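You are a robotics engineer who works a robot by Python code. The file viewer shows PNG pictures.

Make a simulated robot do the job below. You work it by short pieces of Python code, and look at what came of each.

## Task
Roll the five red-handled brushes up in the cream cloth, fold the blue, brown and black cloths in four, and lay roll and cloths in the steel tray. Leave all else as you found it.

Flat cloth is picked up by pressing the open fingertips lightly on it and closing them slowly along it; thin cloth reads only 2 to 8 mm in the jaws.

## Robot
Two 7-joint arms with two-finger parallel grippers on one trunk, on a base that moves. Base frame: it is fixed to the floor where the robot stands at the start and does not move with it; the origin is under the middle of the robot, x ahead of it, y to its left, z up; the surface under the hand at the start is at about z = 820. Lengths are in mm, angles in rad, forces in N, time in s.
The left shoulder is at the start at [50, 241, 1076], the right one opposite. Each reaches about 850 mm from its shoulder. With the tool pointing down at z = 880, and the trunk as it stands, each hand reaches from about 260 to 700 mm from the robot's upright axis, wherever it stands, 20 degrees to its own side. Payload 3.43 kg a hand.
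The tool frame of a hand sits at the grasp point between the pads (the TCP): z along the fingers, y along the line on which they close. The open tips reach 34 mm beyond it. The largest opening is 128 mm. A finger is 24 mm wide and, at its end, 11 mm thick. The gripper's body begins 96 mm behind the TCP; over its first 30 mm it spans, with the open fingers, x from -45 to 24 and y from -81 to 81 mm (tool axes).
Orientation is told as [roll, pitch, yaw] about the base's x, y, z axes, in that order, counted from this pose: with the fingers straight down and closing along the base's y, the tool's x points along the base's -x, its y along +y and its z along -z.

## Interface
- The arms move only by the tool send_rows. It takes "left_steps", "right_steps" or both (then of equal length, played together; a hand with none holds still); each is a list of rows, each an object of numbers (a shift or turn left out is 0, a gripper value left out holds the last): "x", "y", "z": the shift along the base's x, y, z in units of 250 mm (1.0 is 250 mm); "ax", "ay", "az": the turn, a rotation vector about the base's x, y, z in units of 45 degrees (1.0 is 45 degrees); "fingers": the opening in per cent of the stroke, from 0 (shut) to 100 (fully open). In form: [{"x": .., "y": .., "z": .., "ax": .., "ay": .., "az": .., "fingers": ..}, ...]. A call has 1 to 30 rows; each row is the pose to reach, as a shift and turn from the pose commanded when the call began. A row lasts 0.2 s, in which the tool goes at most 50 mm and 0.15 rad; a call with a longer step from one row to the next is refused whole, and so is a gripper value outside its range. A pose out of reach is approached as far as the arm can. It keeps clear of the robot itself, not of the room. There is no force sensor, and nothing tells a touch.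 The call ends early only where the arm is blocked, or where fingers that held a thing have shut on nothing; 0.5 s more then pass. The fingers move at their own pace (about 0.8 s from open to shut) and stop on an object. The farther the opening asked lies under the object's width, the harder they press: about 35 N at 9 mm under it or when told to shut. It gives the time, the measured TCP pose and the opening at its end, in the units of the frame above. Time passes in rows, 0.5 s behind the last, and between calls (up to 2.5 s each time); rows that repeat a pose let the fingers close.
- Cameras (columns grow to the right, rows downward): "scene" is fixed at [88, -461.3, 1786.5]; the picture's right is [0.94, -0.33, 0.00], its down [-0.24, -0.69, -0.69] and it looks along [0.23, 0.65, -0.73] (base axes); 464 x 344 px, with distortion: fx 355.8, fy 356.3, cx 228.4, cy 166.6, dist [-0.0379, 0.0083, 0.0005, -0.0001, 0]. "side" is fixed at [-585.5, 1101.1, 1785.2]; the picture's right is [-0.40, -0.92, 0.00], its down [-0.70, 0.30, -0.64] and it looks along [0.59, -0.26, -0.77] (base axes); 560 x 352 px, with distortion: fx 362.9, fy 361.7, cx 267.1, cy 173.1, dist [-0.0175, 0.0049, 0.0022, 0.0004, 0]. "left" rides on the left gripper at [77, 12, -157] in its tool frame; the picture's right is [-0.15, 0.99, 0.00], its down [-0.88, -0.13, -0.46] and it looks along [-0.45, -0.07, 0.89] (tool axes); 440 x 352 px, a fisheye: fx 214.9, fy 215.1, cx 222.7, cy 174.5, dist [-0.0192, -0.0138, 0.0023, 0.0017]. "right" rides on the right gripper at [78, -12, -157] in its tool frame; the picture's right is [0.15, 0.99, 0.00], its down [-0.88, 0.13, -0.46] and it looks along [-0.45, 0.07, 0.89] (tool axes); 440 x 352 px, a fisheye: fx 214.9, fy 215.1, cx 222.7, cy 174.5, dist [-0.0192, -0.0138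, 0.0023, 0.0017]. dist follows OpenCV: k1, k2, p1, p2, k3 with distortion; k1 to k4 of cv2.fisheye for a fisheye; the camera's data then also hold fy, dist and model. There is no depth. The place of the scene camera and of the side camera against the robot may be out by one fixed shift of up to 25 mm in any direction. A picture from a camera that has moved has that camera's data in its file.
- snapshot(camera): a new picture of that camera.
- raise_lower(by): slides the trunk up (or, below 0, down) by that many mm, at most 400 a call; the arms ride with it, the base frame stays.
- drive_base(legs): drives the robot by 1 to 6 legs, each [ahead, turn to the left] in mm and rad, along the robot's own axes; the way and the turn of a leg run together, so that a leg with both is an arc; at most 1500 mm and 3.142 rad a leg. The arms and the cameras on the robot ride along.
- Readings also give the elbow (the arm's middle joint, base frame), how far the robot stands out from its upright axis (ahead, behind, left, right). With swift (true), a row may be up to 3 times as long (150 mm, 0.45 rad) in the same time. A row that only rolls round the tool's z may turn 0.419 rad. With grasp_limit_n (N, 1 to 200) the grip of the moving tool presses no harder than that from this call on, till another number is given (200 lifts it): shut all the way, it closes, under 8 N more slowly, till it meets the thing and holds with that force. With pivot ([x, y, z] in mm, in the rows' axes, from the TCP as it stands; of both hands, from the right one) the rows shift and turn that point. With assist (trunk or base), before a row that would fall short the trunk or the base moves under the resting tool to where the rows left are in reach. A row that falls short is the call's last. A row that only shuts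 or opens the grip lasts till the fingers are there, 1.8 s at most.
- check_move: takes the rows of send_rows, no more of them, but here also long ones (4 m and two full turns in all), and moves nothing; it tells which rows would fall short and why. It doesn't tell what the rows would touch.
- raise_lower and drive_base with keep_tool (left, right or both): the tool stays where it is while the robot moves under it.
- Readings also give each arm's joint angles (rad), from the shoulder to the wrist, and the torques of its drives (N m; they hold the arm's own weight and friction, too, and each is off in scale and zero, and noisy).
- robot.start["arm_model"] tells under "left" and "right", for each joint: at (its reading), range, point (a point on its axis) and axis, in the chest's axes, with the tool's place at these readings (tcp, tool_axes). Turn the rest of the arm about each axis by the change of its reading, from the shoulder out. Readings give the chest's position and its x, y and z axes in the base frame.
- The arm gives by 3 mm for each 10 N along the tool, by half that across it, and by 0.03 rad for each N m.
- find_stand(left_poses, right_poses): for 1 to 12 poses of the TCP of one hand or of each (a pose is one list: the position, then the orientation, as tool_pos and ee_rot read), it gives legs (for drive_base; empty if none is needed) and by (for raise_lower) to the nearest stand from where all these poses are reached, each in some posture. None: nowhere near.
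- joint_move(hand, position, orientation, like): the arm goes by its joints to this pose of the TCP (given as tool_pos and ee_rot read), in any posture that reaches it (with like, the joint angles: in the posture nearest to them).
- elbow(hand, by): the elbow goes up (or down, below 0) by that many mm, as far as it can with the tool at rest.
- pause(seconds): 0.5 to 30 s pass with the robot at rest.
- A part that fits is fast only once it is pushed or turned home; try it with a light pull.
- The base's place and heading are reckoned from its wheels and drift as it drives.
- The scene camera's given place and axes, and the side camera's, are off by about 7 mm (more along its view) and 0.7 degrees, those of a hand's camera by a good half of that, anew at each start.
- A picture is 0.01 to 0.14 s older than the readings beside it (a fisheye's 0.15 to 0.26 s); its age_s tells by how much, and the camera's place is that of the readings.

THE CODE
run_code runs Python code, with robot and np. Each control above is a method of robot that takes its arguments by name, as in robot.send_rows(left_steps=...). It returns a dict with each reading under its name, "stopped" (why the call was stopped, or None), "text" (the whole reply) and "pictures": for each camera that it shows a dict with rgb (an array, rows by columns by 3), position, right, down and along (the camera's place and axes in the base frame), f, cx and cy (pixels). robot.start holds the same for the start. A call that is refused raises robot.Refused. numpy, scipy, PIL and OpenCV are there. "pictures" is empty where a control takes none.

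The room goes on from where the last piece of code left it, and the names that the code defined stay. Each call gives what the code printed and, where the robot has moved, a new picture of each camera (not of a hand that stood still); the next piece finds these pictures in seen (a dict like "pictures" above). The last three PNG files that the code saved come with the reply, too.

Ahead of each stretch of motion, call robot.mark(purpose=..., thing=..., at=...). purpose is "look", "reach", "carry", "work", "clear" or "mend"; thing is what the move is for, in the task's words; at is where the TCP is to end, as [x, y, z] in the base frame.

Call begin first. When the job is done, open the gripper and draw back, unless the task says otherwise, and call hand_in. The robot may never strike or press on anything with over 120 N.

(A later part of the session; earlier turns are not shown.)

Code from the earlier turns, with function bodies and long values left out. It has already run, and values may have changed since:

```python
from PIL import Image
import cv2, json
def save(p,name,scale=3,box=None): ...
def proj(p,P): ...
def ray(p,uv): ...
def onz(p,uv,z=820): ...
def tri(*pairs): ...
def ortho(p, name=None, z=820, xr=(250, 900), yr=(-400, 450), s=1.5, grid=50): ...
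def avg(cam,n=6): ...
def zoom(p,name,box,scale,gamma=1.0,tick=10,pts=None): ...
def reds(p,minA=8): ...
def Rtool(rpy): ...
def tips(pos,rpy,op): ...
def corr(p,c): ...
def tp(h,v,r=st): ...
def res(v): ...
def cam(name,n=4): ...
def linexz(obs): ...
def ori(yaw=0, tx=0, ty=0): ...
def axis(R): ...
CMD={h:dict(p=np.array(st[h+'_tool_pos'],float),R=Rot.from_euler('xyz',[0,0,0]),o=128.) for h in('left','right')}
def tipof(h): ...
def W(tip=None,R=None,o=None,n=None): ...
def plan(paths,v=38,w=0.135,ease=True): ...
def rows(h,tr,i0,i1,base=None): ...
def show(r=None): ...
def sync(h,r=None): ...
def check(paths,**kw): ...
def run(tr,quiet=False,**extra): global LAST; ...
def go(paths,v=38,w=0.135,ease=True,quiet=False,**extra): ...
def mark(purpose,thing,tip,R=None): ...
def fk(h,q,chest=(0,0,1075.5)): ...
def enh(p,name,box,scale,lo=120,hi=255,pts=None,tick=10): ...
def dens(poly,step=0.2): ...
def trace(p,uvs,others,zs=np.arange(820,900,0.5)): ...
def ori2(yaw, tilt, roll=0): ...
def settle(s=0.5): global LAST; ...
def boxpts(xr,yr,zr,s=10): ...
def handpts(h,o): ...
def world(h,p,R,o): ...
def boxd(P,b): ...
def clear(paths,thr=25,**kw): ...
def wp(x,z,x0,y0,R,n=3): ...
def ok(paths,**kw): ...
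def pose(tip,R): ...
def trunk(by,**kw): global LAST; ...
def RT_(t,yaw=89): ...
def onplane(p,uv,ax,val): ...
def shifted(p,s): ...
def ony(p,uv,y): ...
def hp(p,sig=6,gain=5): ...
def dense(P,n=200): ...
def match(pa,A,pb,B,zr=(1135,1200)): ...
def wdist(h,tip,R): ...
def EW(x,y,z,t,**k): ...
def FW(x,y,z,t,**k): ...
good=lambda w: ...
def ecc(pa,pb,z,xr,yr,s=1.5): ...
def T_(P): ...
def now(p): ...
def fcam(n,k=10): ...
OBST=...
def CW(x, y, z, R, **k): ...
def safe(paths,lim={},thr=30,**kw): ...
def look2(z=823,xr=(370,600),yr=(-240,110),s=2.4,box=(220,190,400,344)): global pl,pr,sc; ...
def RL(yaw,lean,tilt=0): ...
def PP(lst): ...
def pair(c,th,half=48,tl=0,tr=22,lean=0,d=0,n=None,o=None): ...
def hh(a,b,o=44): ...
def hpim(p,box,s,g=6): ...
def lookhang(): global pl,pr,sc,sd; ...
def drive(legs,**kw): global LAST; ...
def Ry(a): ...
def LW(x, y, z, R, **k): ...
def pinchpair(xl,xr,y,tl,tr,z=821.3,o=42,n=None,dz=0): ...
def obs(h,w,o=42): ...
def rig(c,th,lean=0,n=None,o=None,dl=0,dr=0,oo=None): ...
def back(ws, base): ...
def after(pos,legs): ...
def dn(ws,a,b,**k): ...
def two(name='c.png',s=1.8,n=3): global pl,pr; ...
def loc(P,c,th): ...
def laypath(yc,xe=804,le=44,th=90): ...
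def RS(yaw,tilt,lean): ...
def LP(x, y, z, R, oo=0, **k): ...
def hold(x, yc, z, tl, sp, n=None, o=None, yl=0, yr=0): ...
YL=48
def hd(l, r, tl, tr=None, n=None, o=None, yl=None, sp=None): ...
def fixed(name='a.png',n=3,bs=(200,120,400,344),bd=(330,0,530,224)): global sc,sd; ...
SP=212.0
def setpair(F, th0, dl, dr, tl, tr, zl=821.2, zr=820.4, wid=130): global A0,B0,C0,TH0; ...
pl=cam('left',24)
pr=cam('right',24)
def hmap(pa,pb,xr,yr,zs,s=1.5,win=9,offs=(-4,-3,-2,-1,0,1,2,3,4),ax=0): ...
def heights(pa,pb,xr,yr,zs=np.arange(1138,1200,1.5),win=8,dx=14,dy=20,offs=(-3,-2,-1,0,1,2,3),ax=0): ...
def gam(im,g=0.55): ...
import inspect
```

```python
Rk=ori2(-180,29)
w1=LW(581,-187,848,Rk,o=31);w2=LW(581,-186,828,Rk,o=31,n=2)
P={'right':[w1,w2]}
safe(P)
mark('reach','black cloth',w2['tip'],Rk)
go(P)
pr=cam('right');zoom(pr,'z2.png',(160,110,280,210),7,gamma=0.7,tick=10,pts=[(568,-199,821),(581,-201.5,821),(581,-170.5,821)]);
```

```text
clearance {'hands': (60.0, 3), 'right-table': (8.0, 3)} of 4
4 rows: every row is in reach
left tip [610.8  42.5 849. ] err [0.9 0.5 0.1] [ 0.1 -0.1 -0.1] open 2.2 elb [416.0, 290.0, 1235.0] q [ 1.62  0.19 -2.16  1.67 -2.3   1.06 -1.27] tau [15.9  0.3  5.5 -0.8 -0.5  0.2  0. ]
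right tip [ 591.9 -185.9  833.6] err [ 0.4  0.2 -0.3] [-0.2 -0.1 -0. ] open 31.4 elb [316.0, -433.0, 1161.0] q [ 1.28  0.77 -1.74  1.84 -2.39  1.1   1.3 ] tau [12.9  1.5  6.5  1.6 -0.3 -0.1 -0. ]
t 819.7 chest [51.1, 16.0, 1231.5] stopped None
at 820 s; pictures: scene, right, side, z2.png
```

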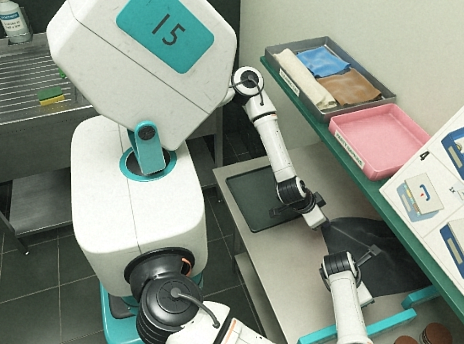

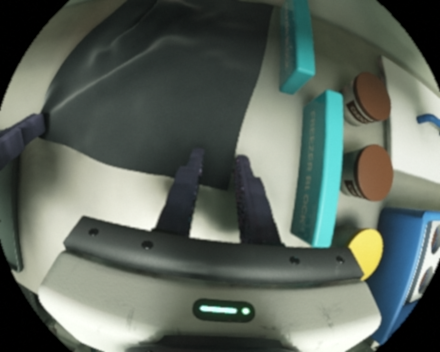

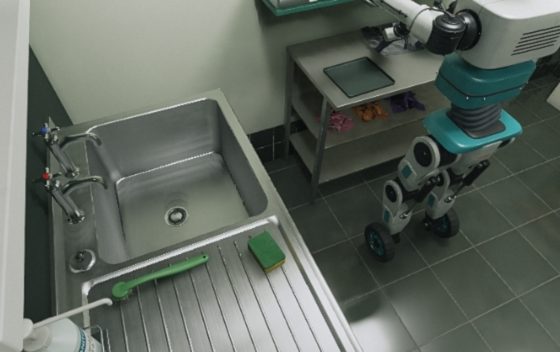

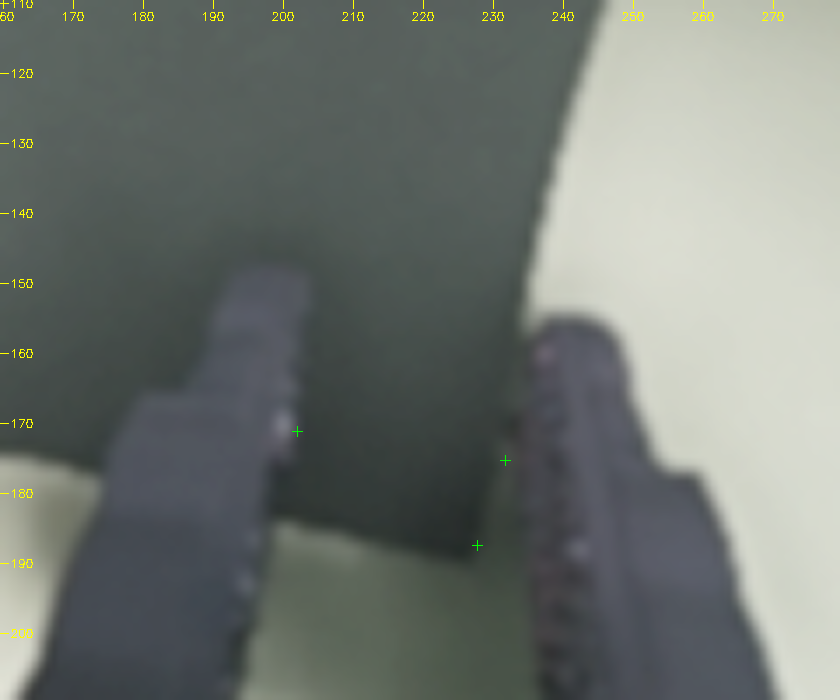

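```python
w1=LW(579,-185.5,820.4,Rk,o=31,n=2);w2=LW(579,-185.5,820.4,Rk,o=0,n=9)
P={'right':[w1,w2]}
safe(P)
mark('reach','black cloth',w2['tip'],Rk)
go(P,ease=False)
two();zoom(pr,'z2.png',(160,110,280,210),7,gamma=0.6,tick=10);
```

```text
clearance {'hands': (59.5, 1), 'right-blk1': (26.1, 1), 'right-table': (0.4, 10)} of 11
11 rows: every row is in reach
left tip [610.8  42.6 849.1] err [0.9 0.6 0.2] [ 0.1 -0.1 -0.1] open 2.2 elb [416.0, 290.0, 1235.0] q [ 1.62  0.19 -2.16  1.67 -2.3   1.06 -1.27] tau [15.7 -0.2  5.6 -0.8 -0.5  0.2  0.1]
right tip [ 589.1 -185.2  827.2] err [-0.4  0.3  0.9] [ 0.  -0.1  0. ] open 1.8 elb [315.0, -433.0, 1157.0] q [ 1.26  0.77 -1.74  1.84 -2.41  1.09  1.31] tau [11.6  1.3  5.4  1.4 -0.1 -0.1  0. ]
t 832.8 chest [50.9, 16.1, 1231.5] stopped None
at 833 s; pictures: scene, right, side, c.png, z2.png
```

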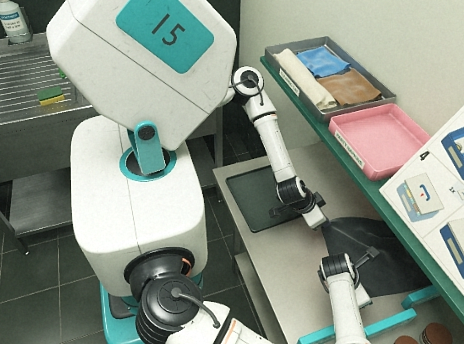

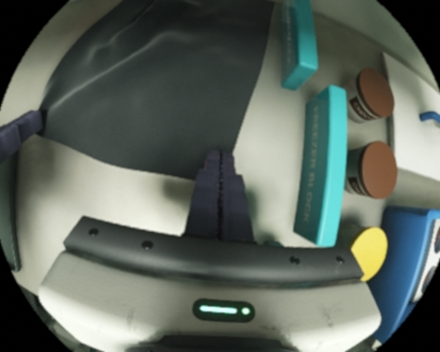

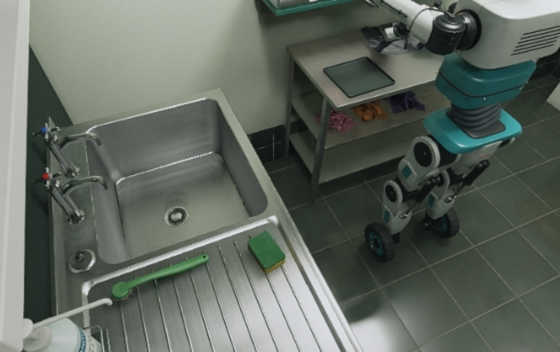

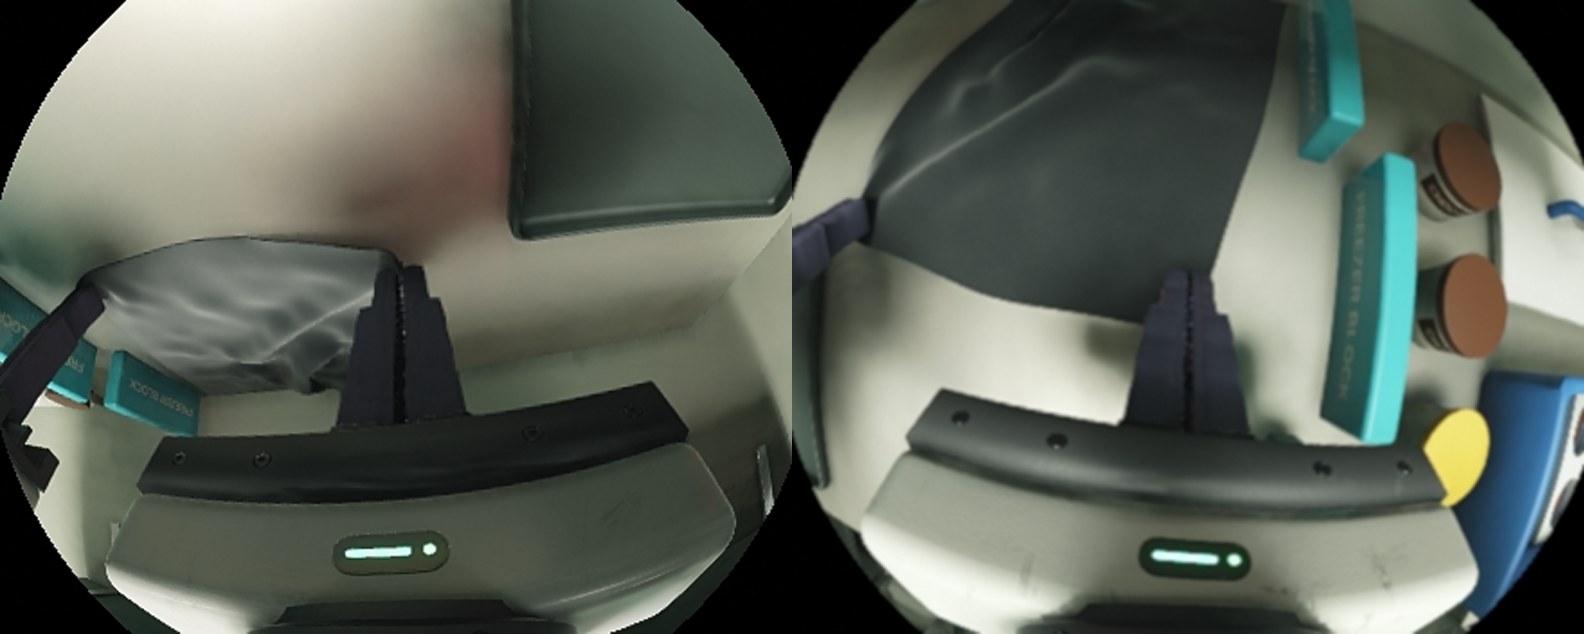

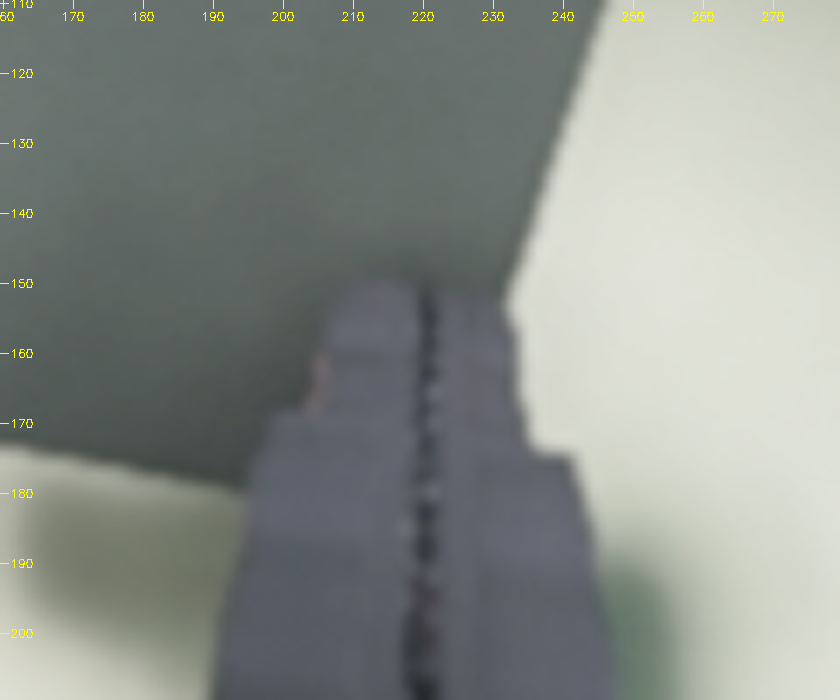

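```python
L=[hold(588,-69,866,-32,228,n=3),hold(500,-66,922,-26,228)]
P=PP(L);safe(P)
mark('work','black cloth',L[-1][1]['tip'],L[-1][1]['R'])
go(P,v=30)
two();fixed()
```

```text
clearance {'hands': (59.8, 0), 'left-table': (26.1, 0), 'right-table': (10.5, 0)} of 7
7 rows: every row is in reach
left tip [500.9  49.1 922.5] err [0.9 1.1 0.5] [ 0. -0.  0.] open 2.2 elb [405.0, 320.0, 1294.0] q [ 1.8   0.29 -2.03  2.05 -2.02  1.24 -1.23] tau [13.6 -0.1  5.6 -1.2 -0.4  0.1  0. ]
right tip [ 499.5 -179.6  922.4] err [-0.4  0.4  0.4] [-0.2  0.2  0.1] open 1.8 elb [292.0, -464.0, 1197.0] q [ 1.41  0.91 -1.64  2.25 -2.22  1.39  1.39] tau [11.4  0.4  6.   0.8 -0.3 -0.  -0. ]
t 834.9 chest [51.2, 16.0, 1232.3] stopped None
at 835 s; pictures: scene, right, left, side, c.png, a.png
```

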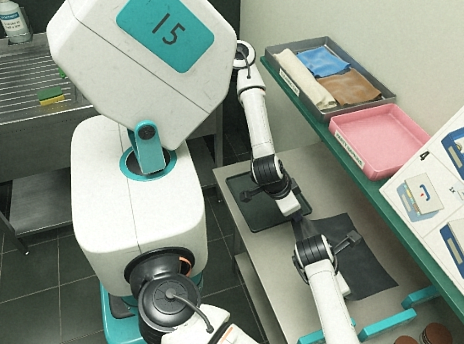

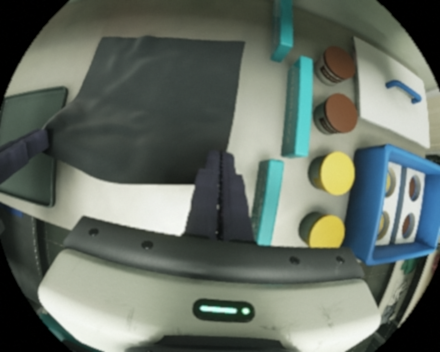

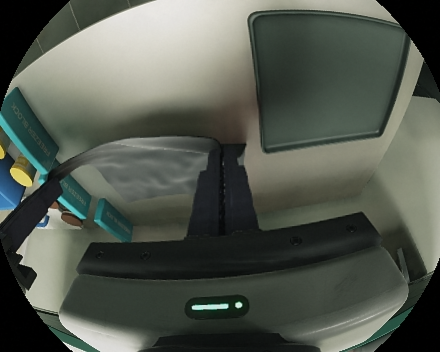

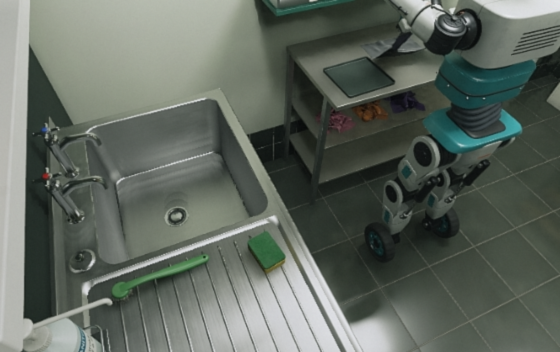

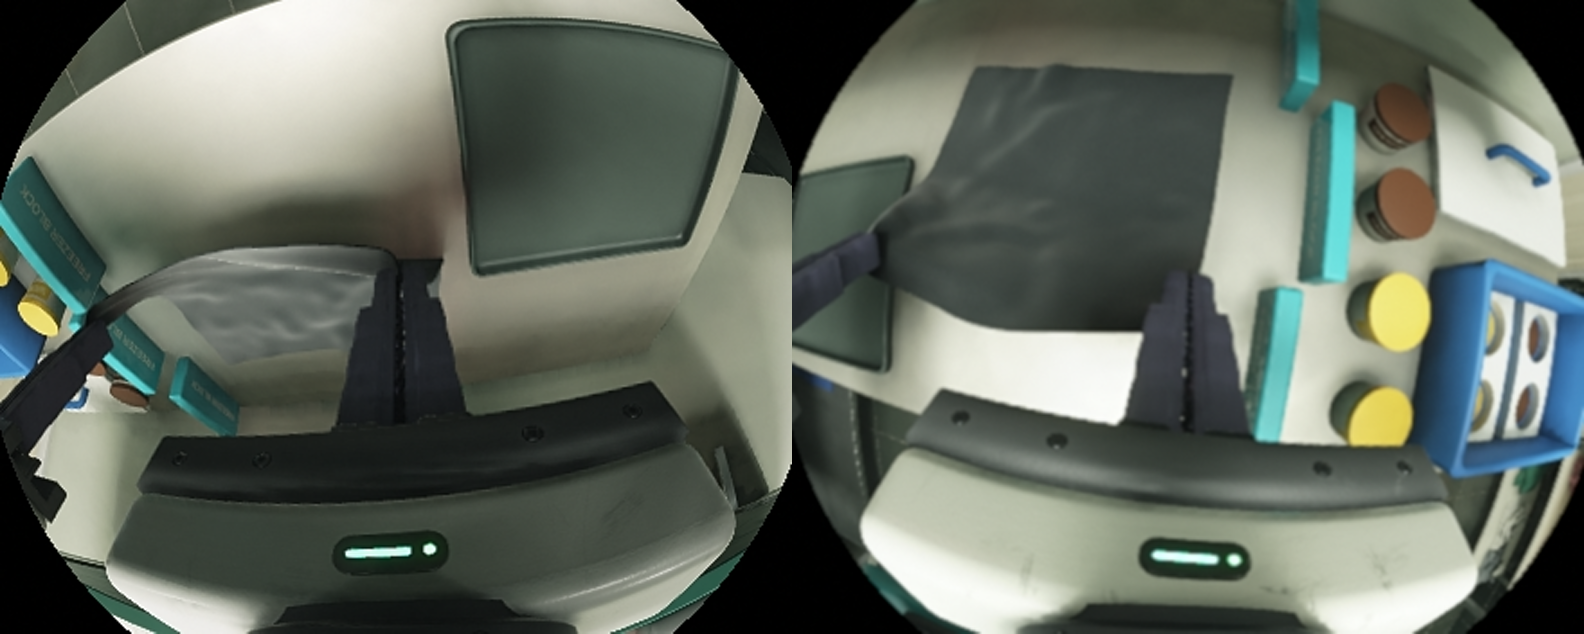

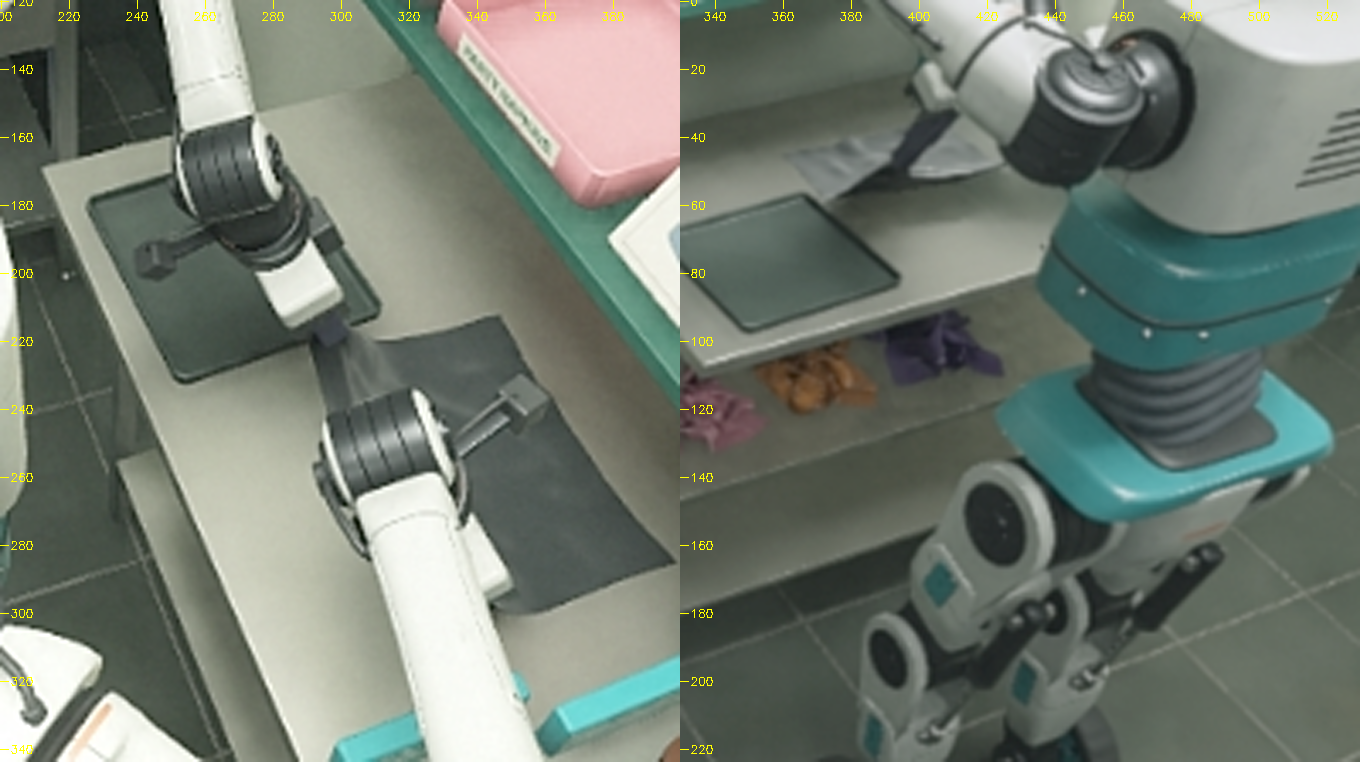

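```python
ps=fcam('scene')
a=ortho(pr,None,z=821,xr=(440,800),yr=(-270,130),s=2.0)
b=ortho(ps,None,z=821,xr=(440,800),yr=(-270,130),s=2.0)
Image.fromarray(np.hstack([a,b])).save('o1.png')
zoom(pl,'z1.png',(40,120,260,220),6,gamma=0.6,tick=10)
zoom(pr,'z2.png',(30,20,270,200),5,gamma=0.7,tick=10);
```

```text
at 835 s; pictures: o1.png, z1.png, z2.png
```

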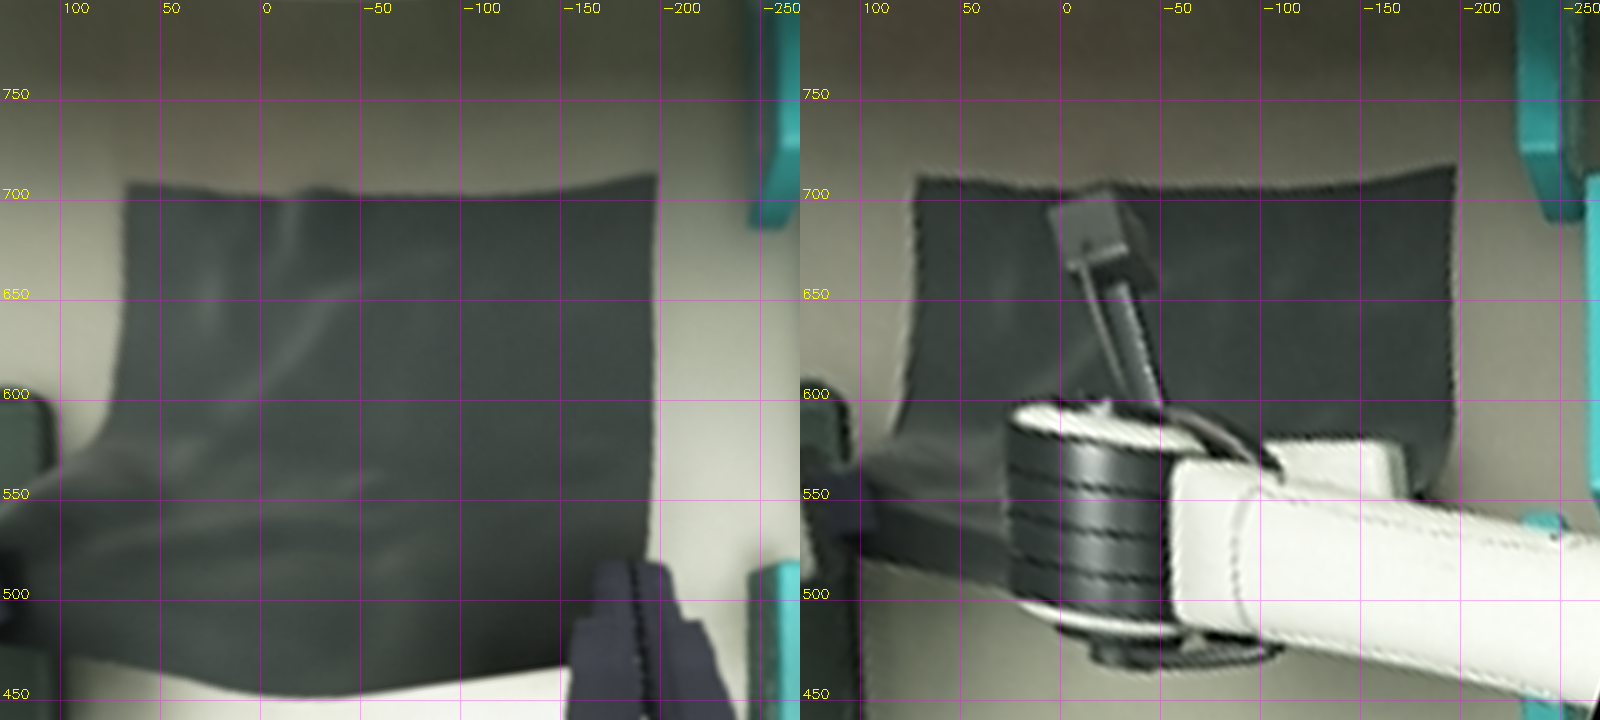

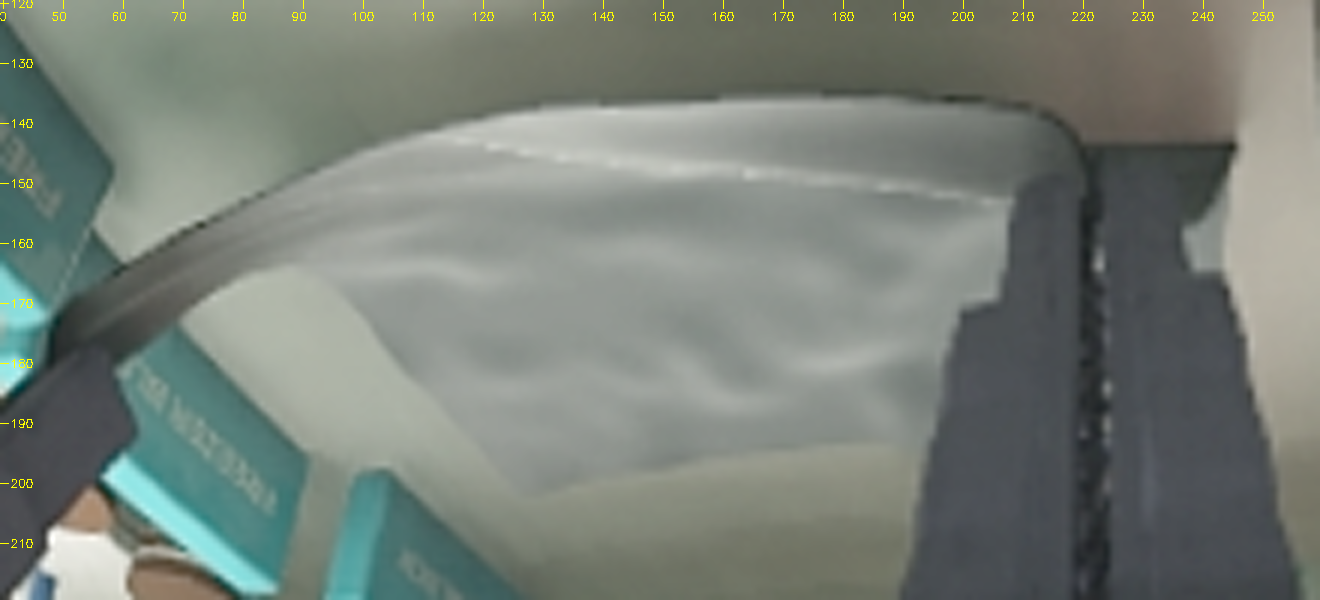

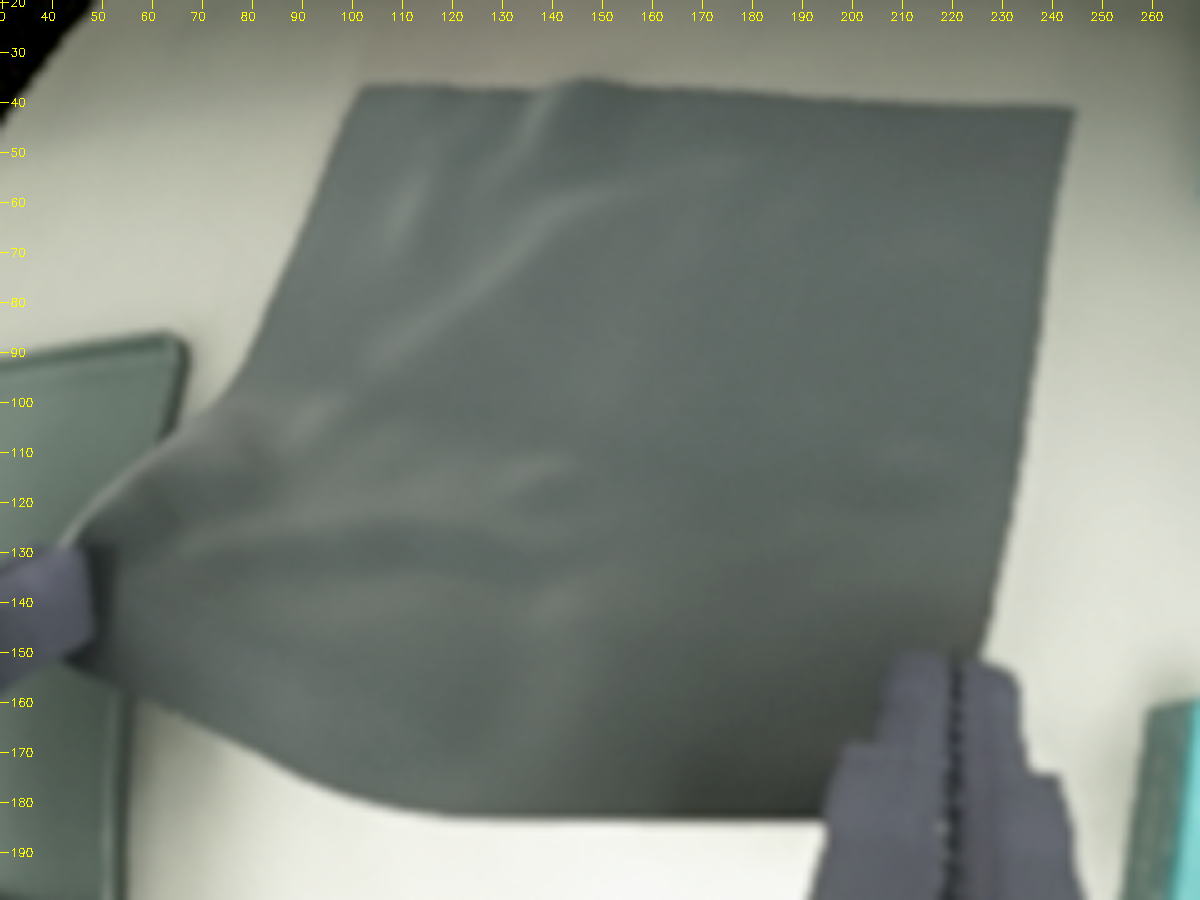

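```python
SP=230.;YL=48
L=[hd((440,1005),(440,1005),-6),hd((355,1085),(355,1085),17),hd((298,1098),(298,1098),28,n=4)]
P=PP(L);safe(P,v=32)
mark('work','black cloth',L[-1][1]['tip'],L[-1][1]['R'])
go(P,v=32)
two();fixed()
```

```text
clearance {'hands': (60.4, 0)} of 14
14 rows: every row is in reach
left tip [ 299.2   48.8 1098.8] err [1.4 0.8 0.7] [-0.1  0.4 -0.1] open 2.2 elb [388.0, 347.0, 1329.0] q [ 1.91  0.39 -1.6   1.87 -0.75  1.61 -1.63] tau [13.8 -0.   5.9 -1.8  0.6  0.   0.1]
right tip [ 298.  -181.9 1098. ] err [ 0.1  0.2 -0. ] [-0.2  0.2  0.1] open 1.8 elb [304.0, -451.0, 1282.0] q [ 1.79  0.85 -1.47  2.06 -0.83  1.89  1.33] tau [10.8 -1.   5.4 -1.7  0.5  0.2 -0. ]
t 838.2 chest [51.4, 16.1, 1232.3] stopped None
at 840 s; pictures: scene, right, left, side, c.png, a.png
```

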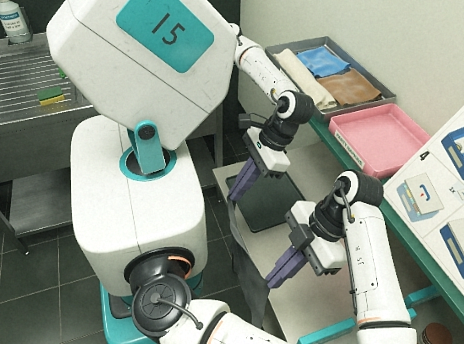

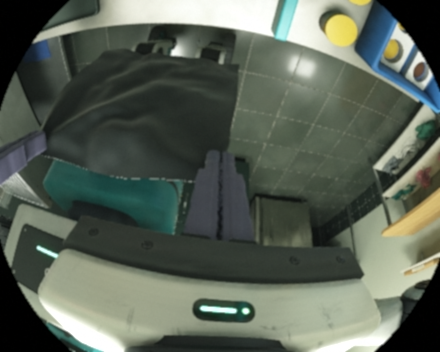

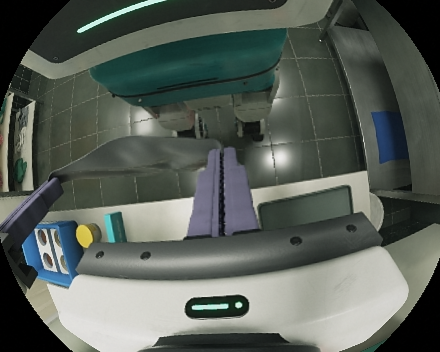

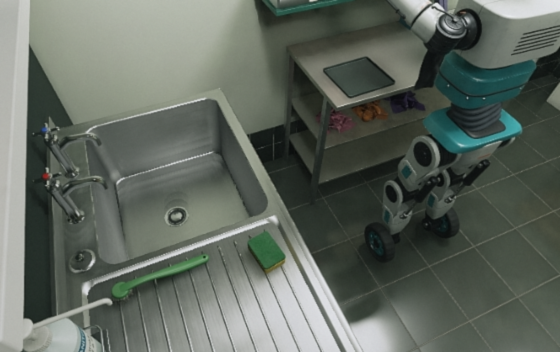

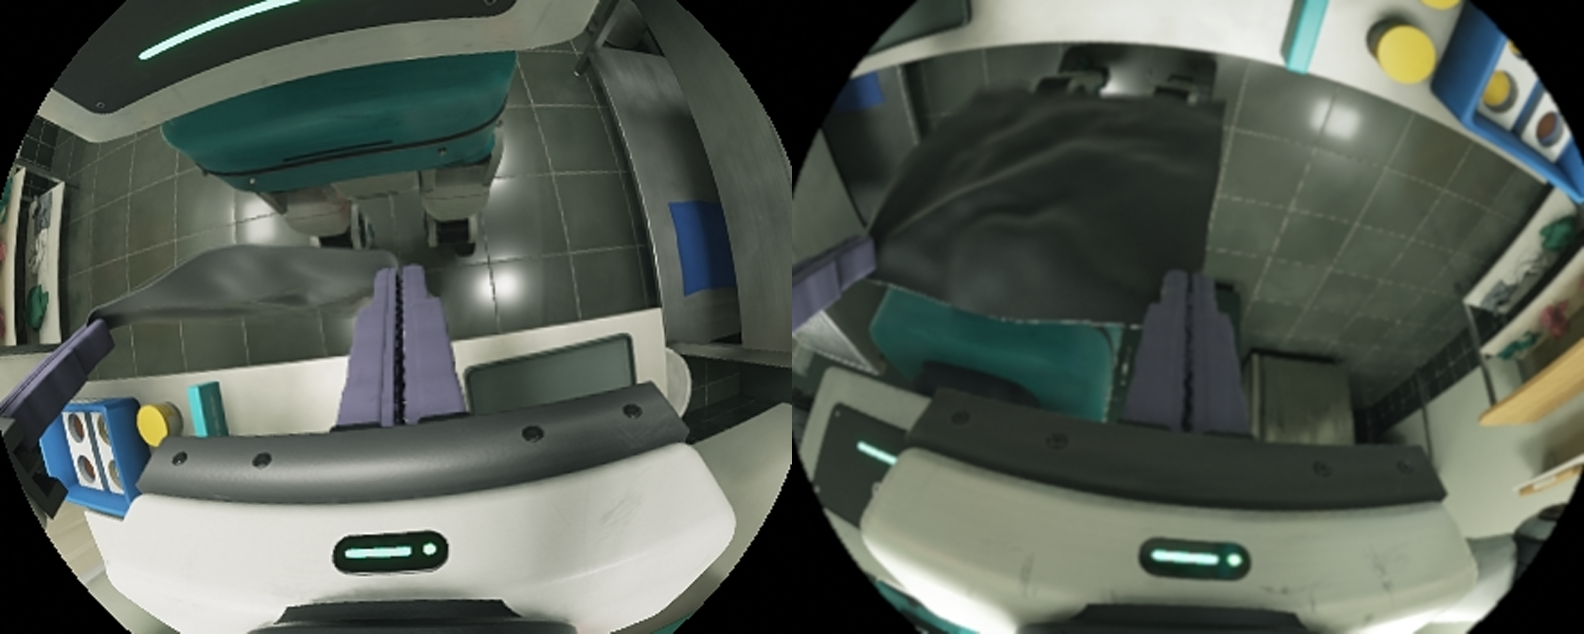

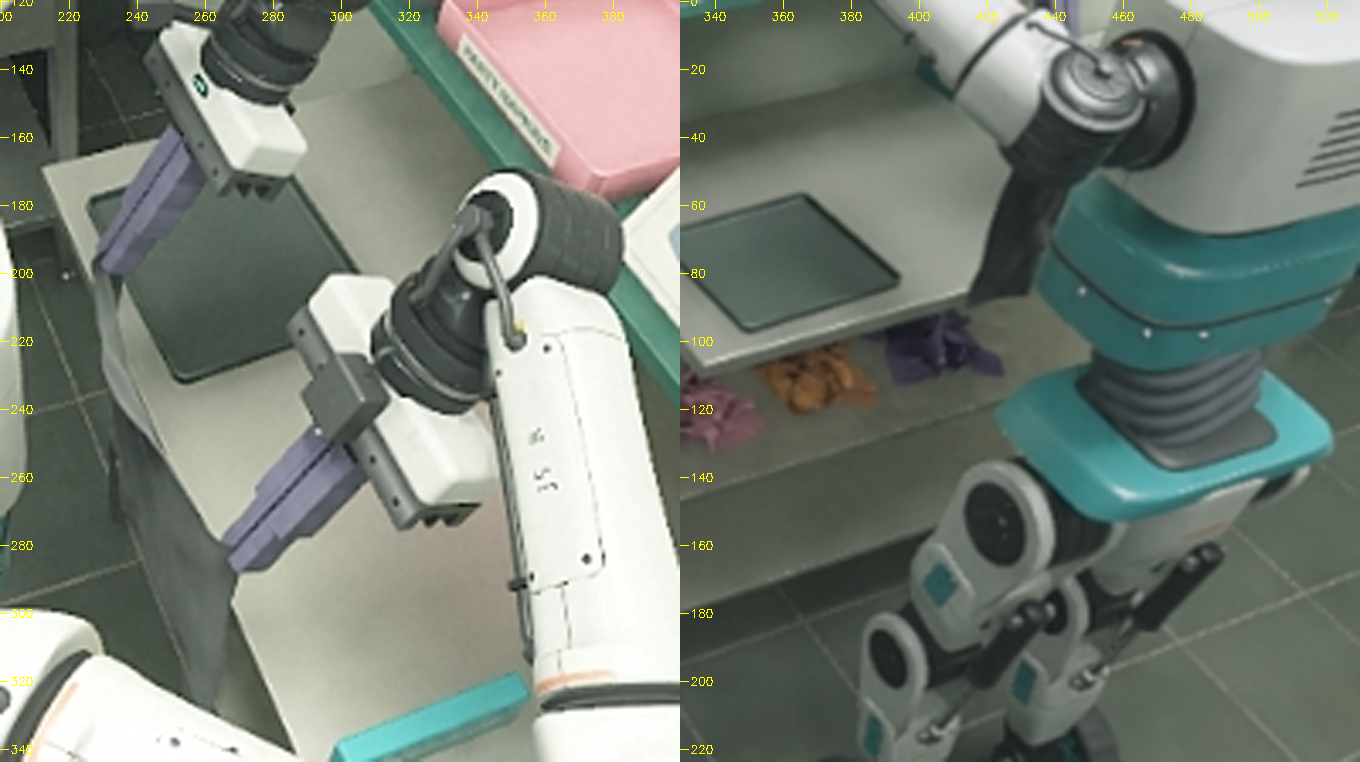

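```python
zoom(pr,'z2.png',(30,20,270,200),5,gamma=0.55,tick=10)
for uv in [(239,57),(200,56),(150,53),(130,47),(108,51)]: print(uv,onz(pr,uv,832).round(0))
print(tri((pl,(140,137)),(pr,(150,178))))
```

```text
(239, 57) [ 295. -200.  832.]
(200, 56) [ 284. -125.  832.]
(150, 53) [284. -22. 832.]
(130, 47) [298.  22. 832.]
(108, 51) [291.  76. 832.]
(array([ 236.4,  -77.1, 1067.3]), [28.5, 28.5])
at 840 s; pictures: z2.png
```

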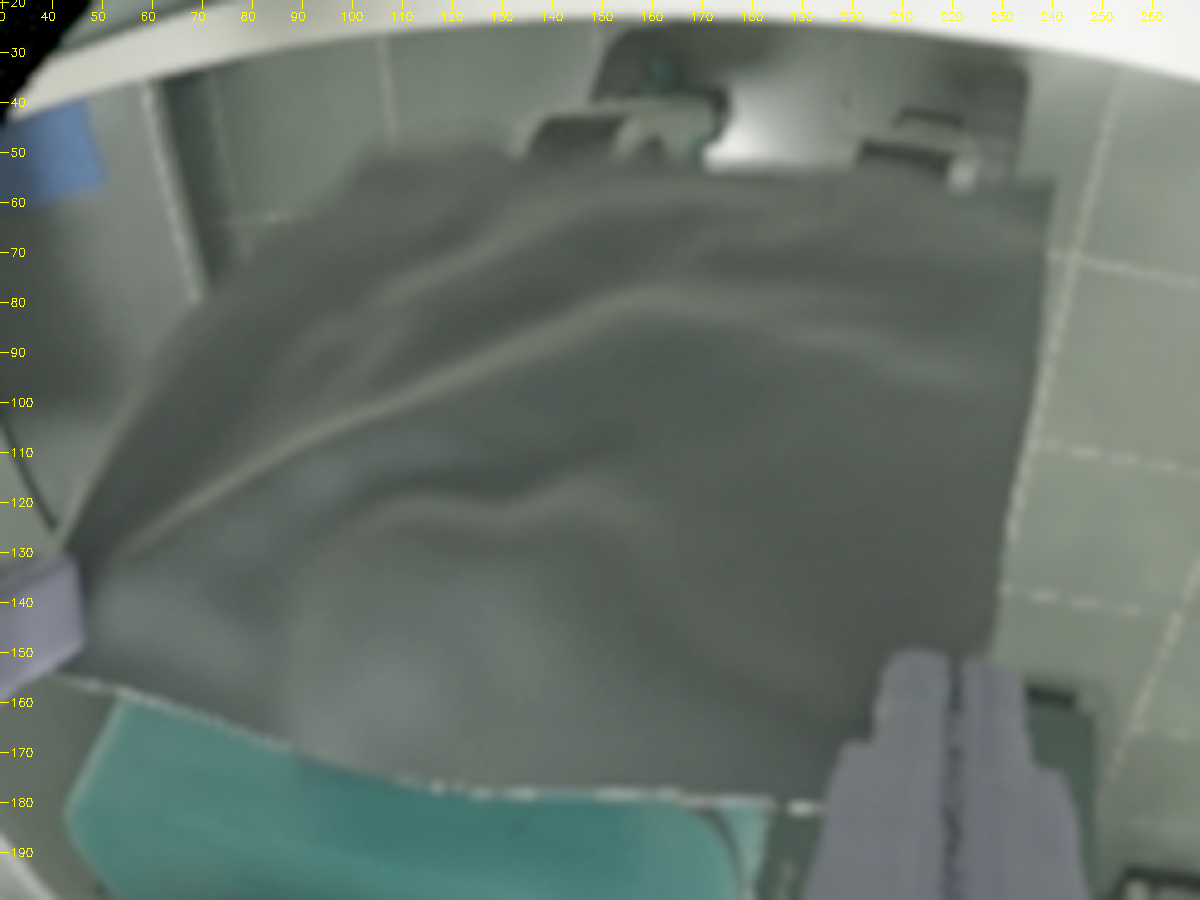

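```python
SP=234.
L=[hd((297,1000),(297,1000),28),hd((312,945),(312,945),27),hd((400,936),(400,936),17),hd((490,933),(490,933),-2),hd((548,930),(548,930),-19)]
P=PP(L);safe(P,v=30)
mark('work','black cloth',L[-1][1]['tip'],L[-1][1]['R'])
go(P,v=30)
two();ps=fcam('scene')
a=ortho(pl,None,z=821,xr=(300,640),yr=(-270,130),s=2.0)
b=ortho(ps,None,z=821,xr=(300,640),yr=(-270,130),s=2.0)
Image.fromarray(np.hstack([gam(a,0.8),b])).save('o1.png')
```

```text
clearance {'hands': (62.7, 0), 'right-shelf': (0.3, 17), 'right-card': (21.5, 17)} of 19
Traceback (most recent call last):
  File "code291", line 3, in <module>
    P=PP(L);safe(P,v=30)
            ~~~~^^^^^^^^
  File "code147", line 13, in safe
    assert v>=l,(k,v,i)
           ^^^^
AssertionError: ('right-shelf', 0.3, 17)
at 840 s; pictures: none, as the robot has not moved
```

```python
L=[hd((297,1000),(297,1000),28),hd((312,945),(312,945),27),hd((400,936),(400,936),14),hd((480,932),(480,932),-8),hd((550,928),(550,928),-28)]
P=PP(L);safe(P,v=30)
mark('work','black cloth',L[-1][1]['tip'],L[-1][1]['R'])
go(P,v=30)
two();ps=fcam('scene')
a=ortho(pl,None,z=821,xr=(300,640),yr=(-270,130),s=2.0)
b=ortho(ps,None,z=821,xr=(300,640),yr=(-270,130),s=2.0)
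Image.fromarray(np.hstack([gam(a,0.8),b])).save('o1.png')
```

```text
clearance {'hands': (62.7, 0), 'right-shelf': (27.9, 17)} of 19
19 rows: every row is in reach
left tip [551.1  48.5 928.4] err [1.  0.7 0.3] [-0.4 -0.3  0.1] open 2.2 elb [404.0, 319.0, 1299.0] q [ 1.82  0.28 -2.06  1.92 -2.01  1.16 -1.33] tau [14.2  0.9  5.9 -1.2 -0.3  0.2  0. ]
right tip [ 550.7 -185.4  928.4] err [0.6 0.7 0.3] [-0.  -0.3 -0.2] open 1.7 elb [302.0, -457.0, 1211.0] q [ 1.48  0.88 -1.7   2.11 -2.2   1.28  1.33] tau [11.7  1.   6.4  0.9 -0.3  0.   0. ]
t 844.7 chest [51.1, 16.1, 1232.1] stopped None
at 845 s; pictures: scene, right, left, side, c.png, o1.png
```

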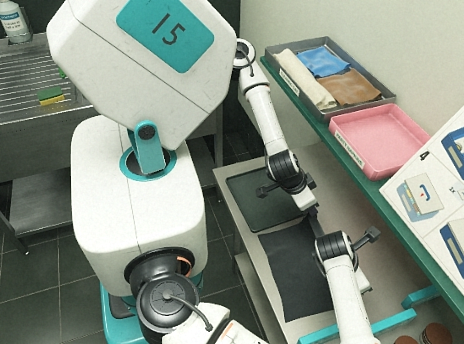

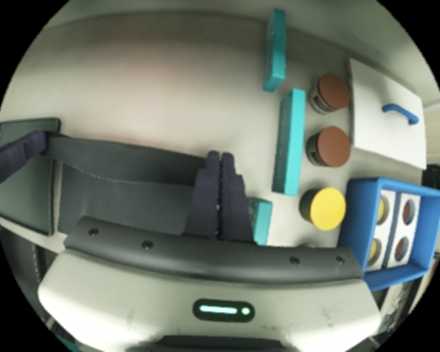

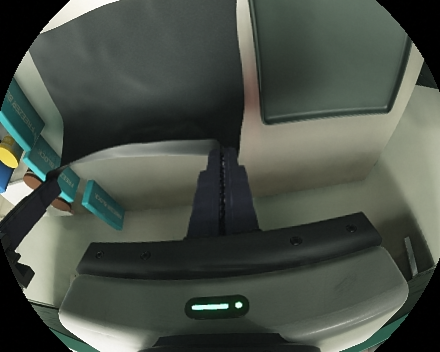

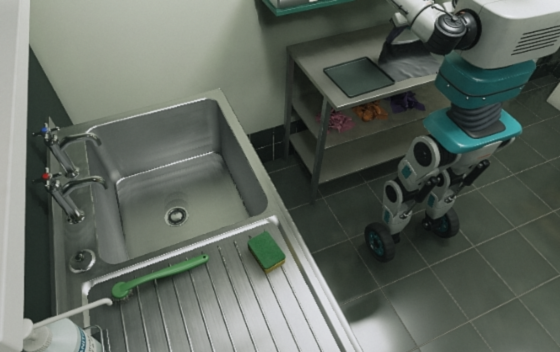

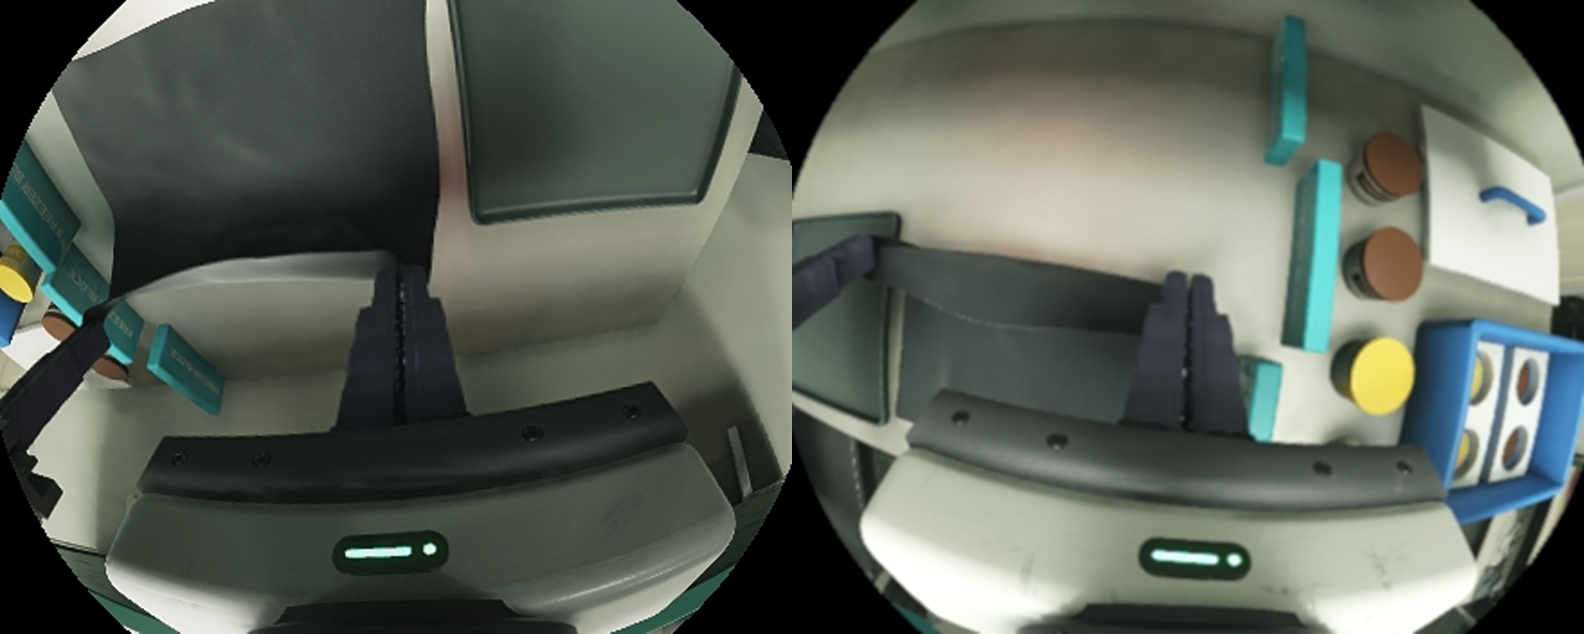

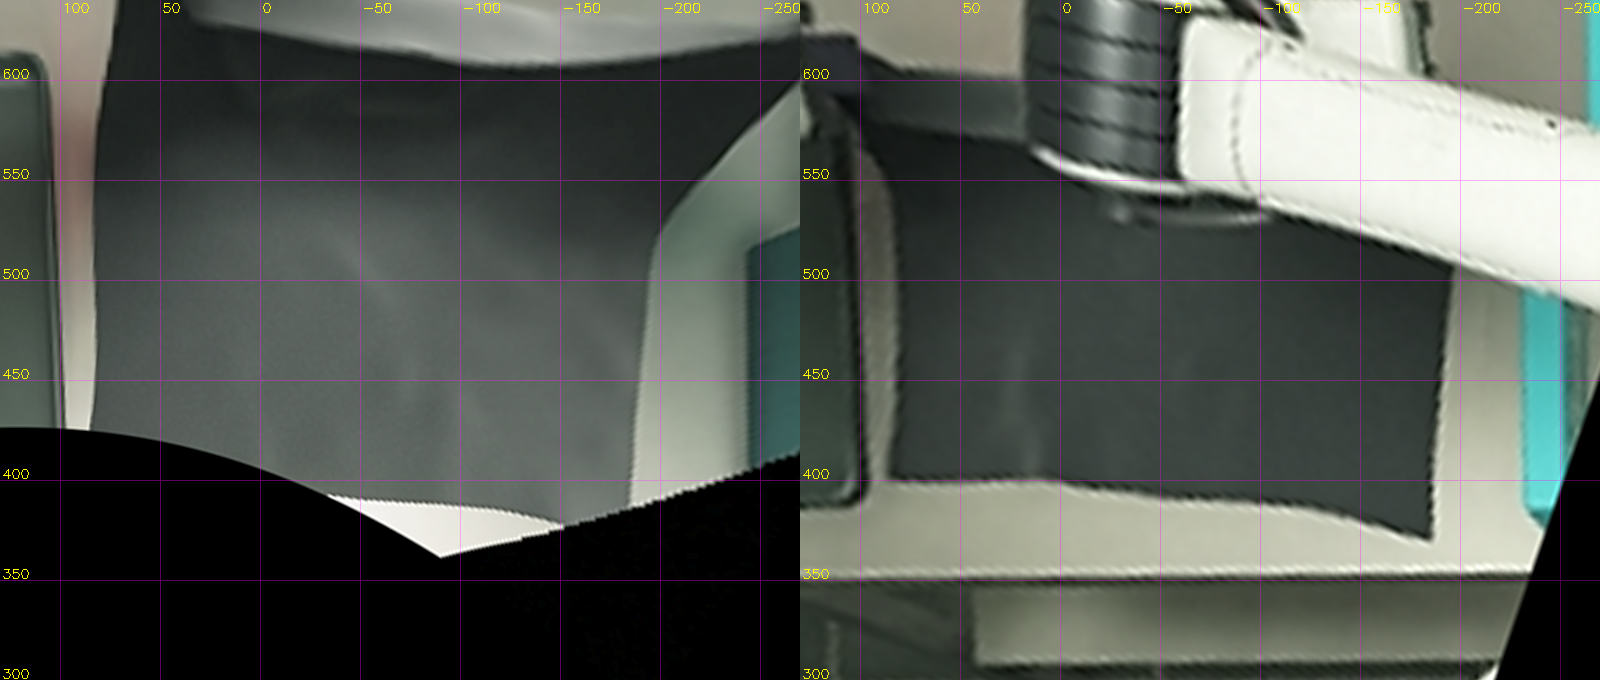

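```python
L=[hd((564,926),(574,926),-31,n=2,yl=46),hd((542,936),(538,937),-29,n=2,yl=47),hd((502,928),(492,931),-27,n=2,yl=48),hd((466,901),(452,903),-26,n=2,yl=49),hd((452,866),(436,866),-26,n=3,yl=50)]
P=PP(L);safe(P,v=30)
mark('work','black cloth',L[-1][1]['tip'],L[-1][1]['R'])
go(P,v=30)
def look3(xr=(340,600),yr=(-240,120),s=2.1,z=823):
    global ps
    two();ps=fcam('scene')
    a=ortho(pl,None,z=z,xr=xr,yr=yr,s=s);b=ortho(pr,None,z=z,xr=xr,yr=yr,s=s);c=ortho(ps,None,z=z,xr=xr,yr=yr,s=s)
    d=zoom(ps,None,(235,205,375,335),4,gamma=0.7);d=cv2.resize(d,(c.shape[1],c.shape[0]))
    Image.fromarray(np.vstack([np.hstack([gam(a,0.7),gam(b,0.7)]),np.hstack([gam(c,0.7),d])])).save('o1.png')
look3()
```

```text
clearance {'hands': (65.6, 11), 'right-shelf': (21.1, 1)} of 12
12 rows: every row is in reach
left tip [453.2  50.8 866.7] err [1.2 0.8 0.6] [ 0.1 -0.1 -0.1] open 2.2 elb [413.0, 296.0, 1264.0] q [ 1.71  0.21 -2.14  2.13 -2.2   1.25 -1.  ] tau [12.8  0.6  5.2 -0.3 -0.3  0.2  0. ]
right tip [ 435.7 -183.2  866.4] err [-0.2  0.4  0.4] [-0.2  0.1 -0.1] open 1.7 elb [278.1, -472.0, 1179.0] q [ 1.32  0.95 -1.85  2.4  -2.49  1.36  1.59] tau [ 9.7  1.6  5.1  2.2 -0.3  0.  -0. ]
t 847.7 chest [51.1, 16.0, 1232.3] stopped None
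at 848 s; pictures: scene, right, left, side, c.png, o1.png
```

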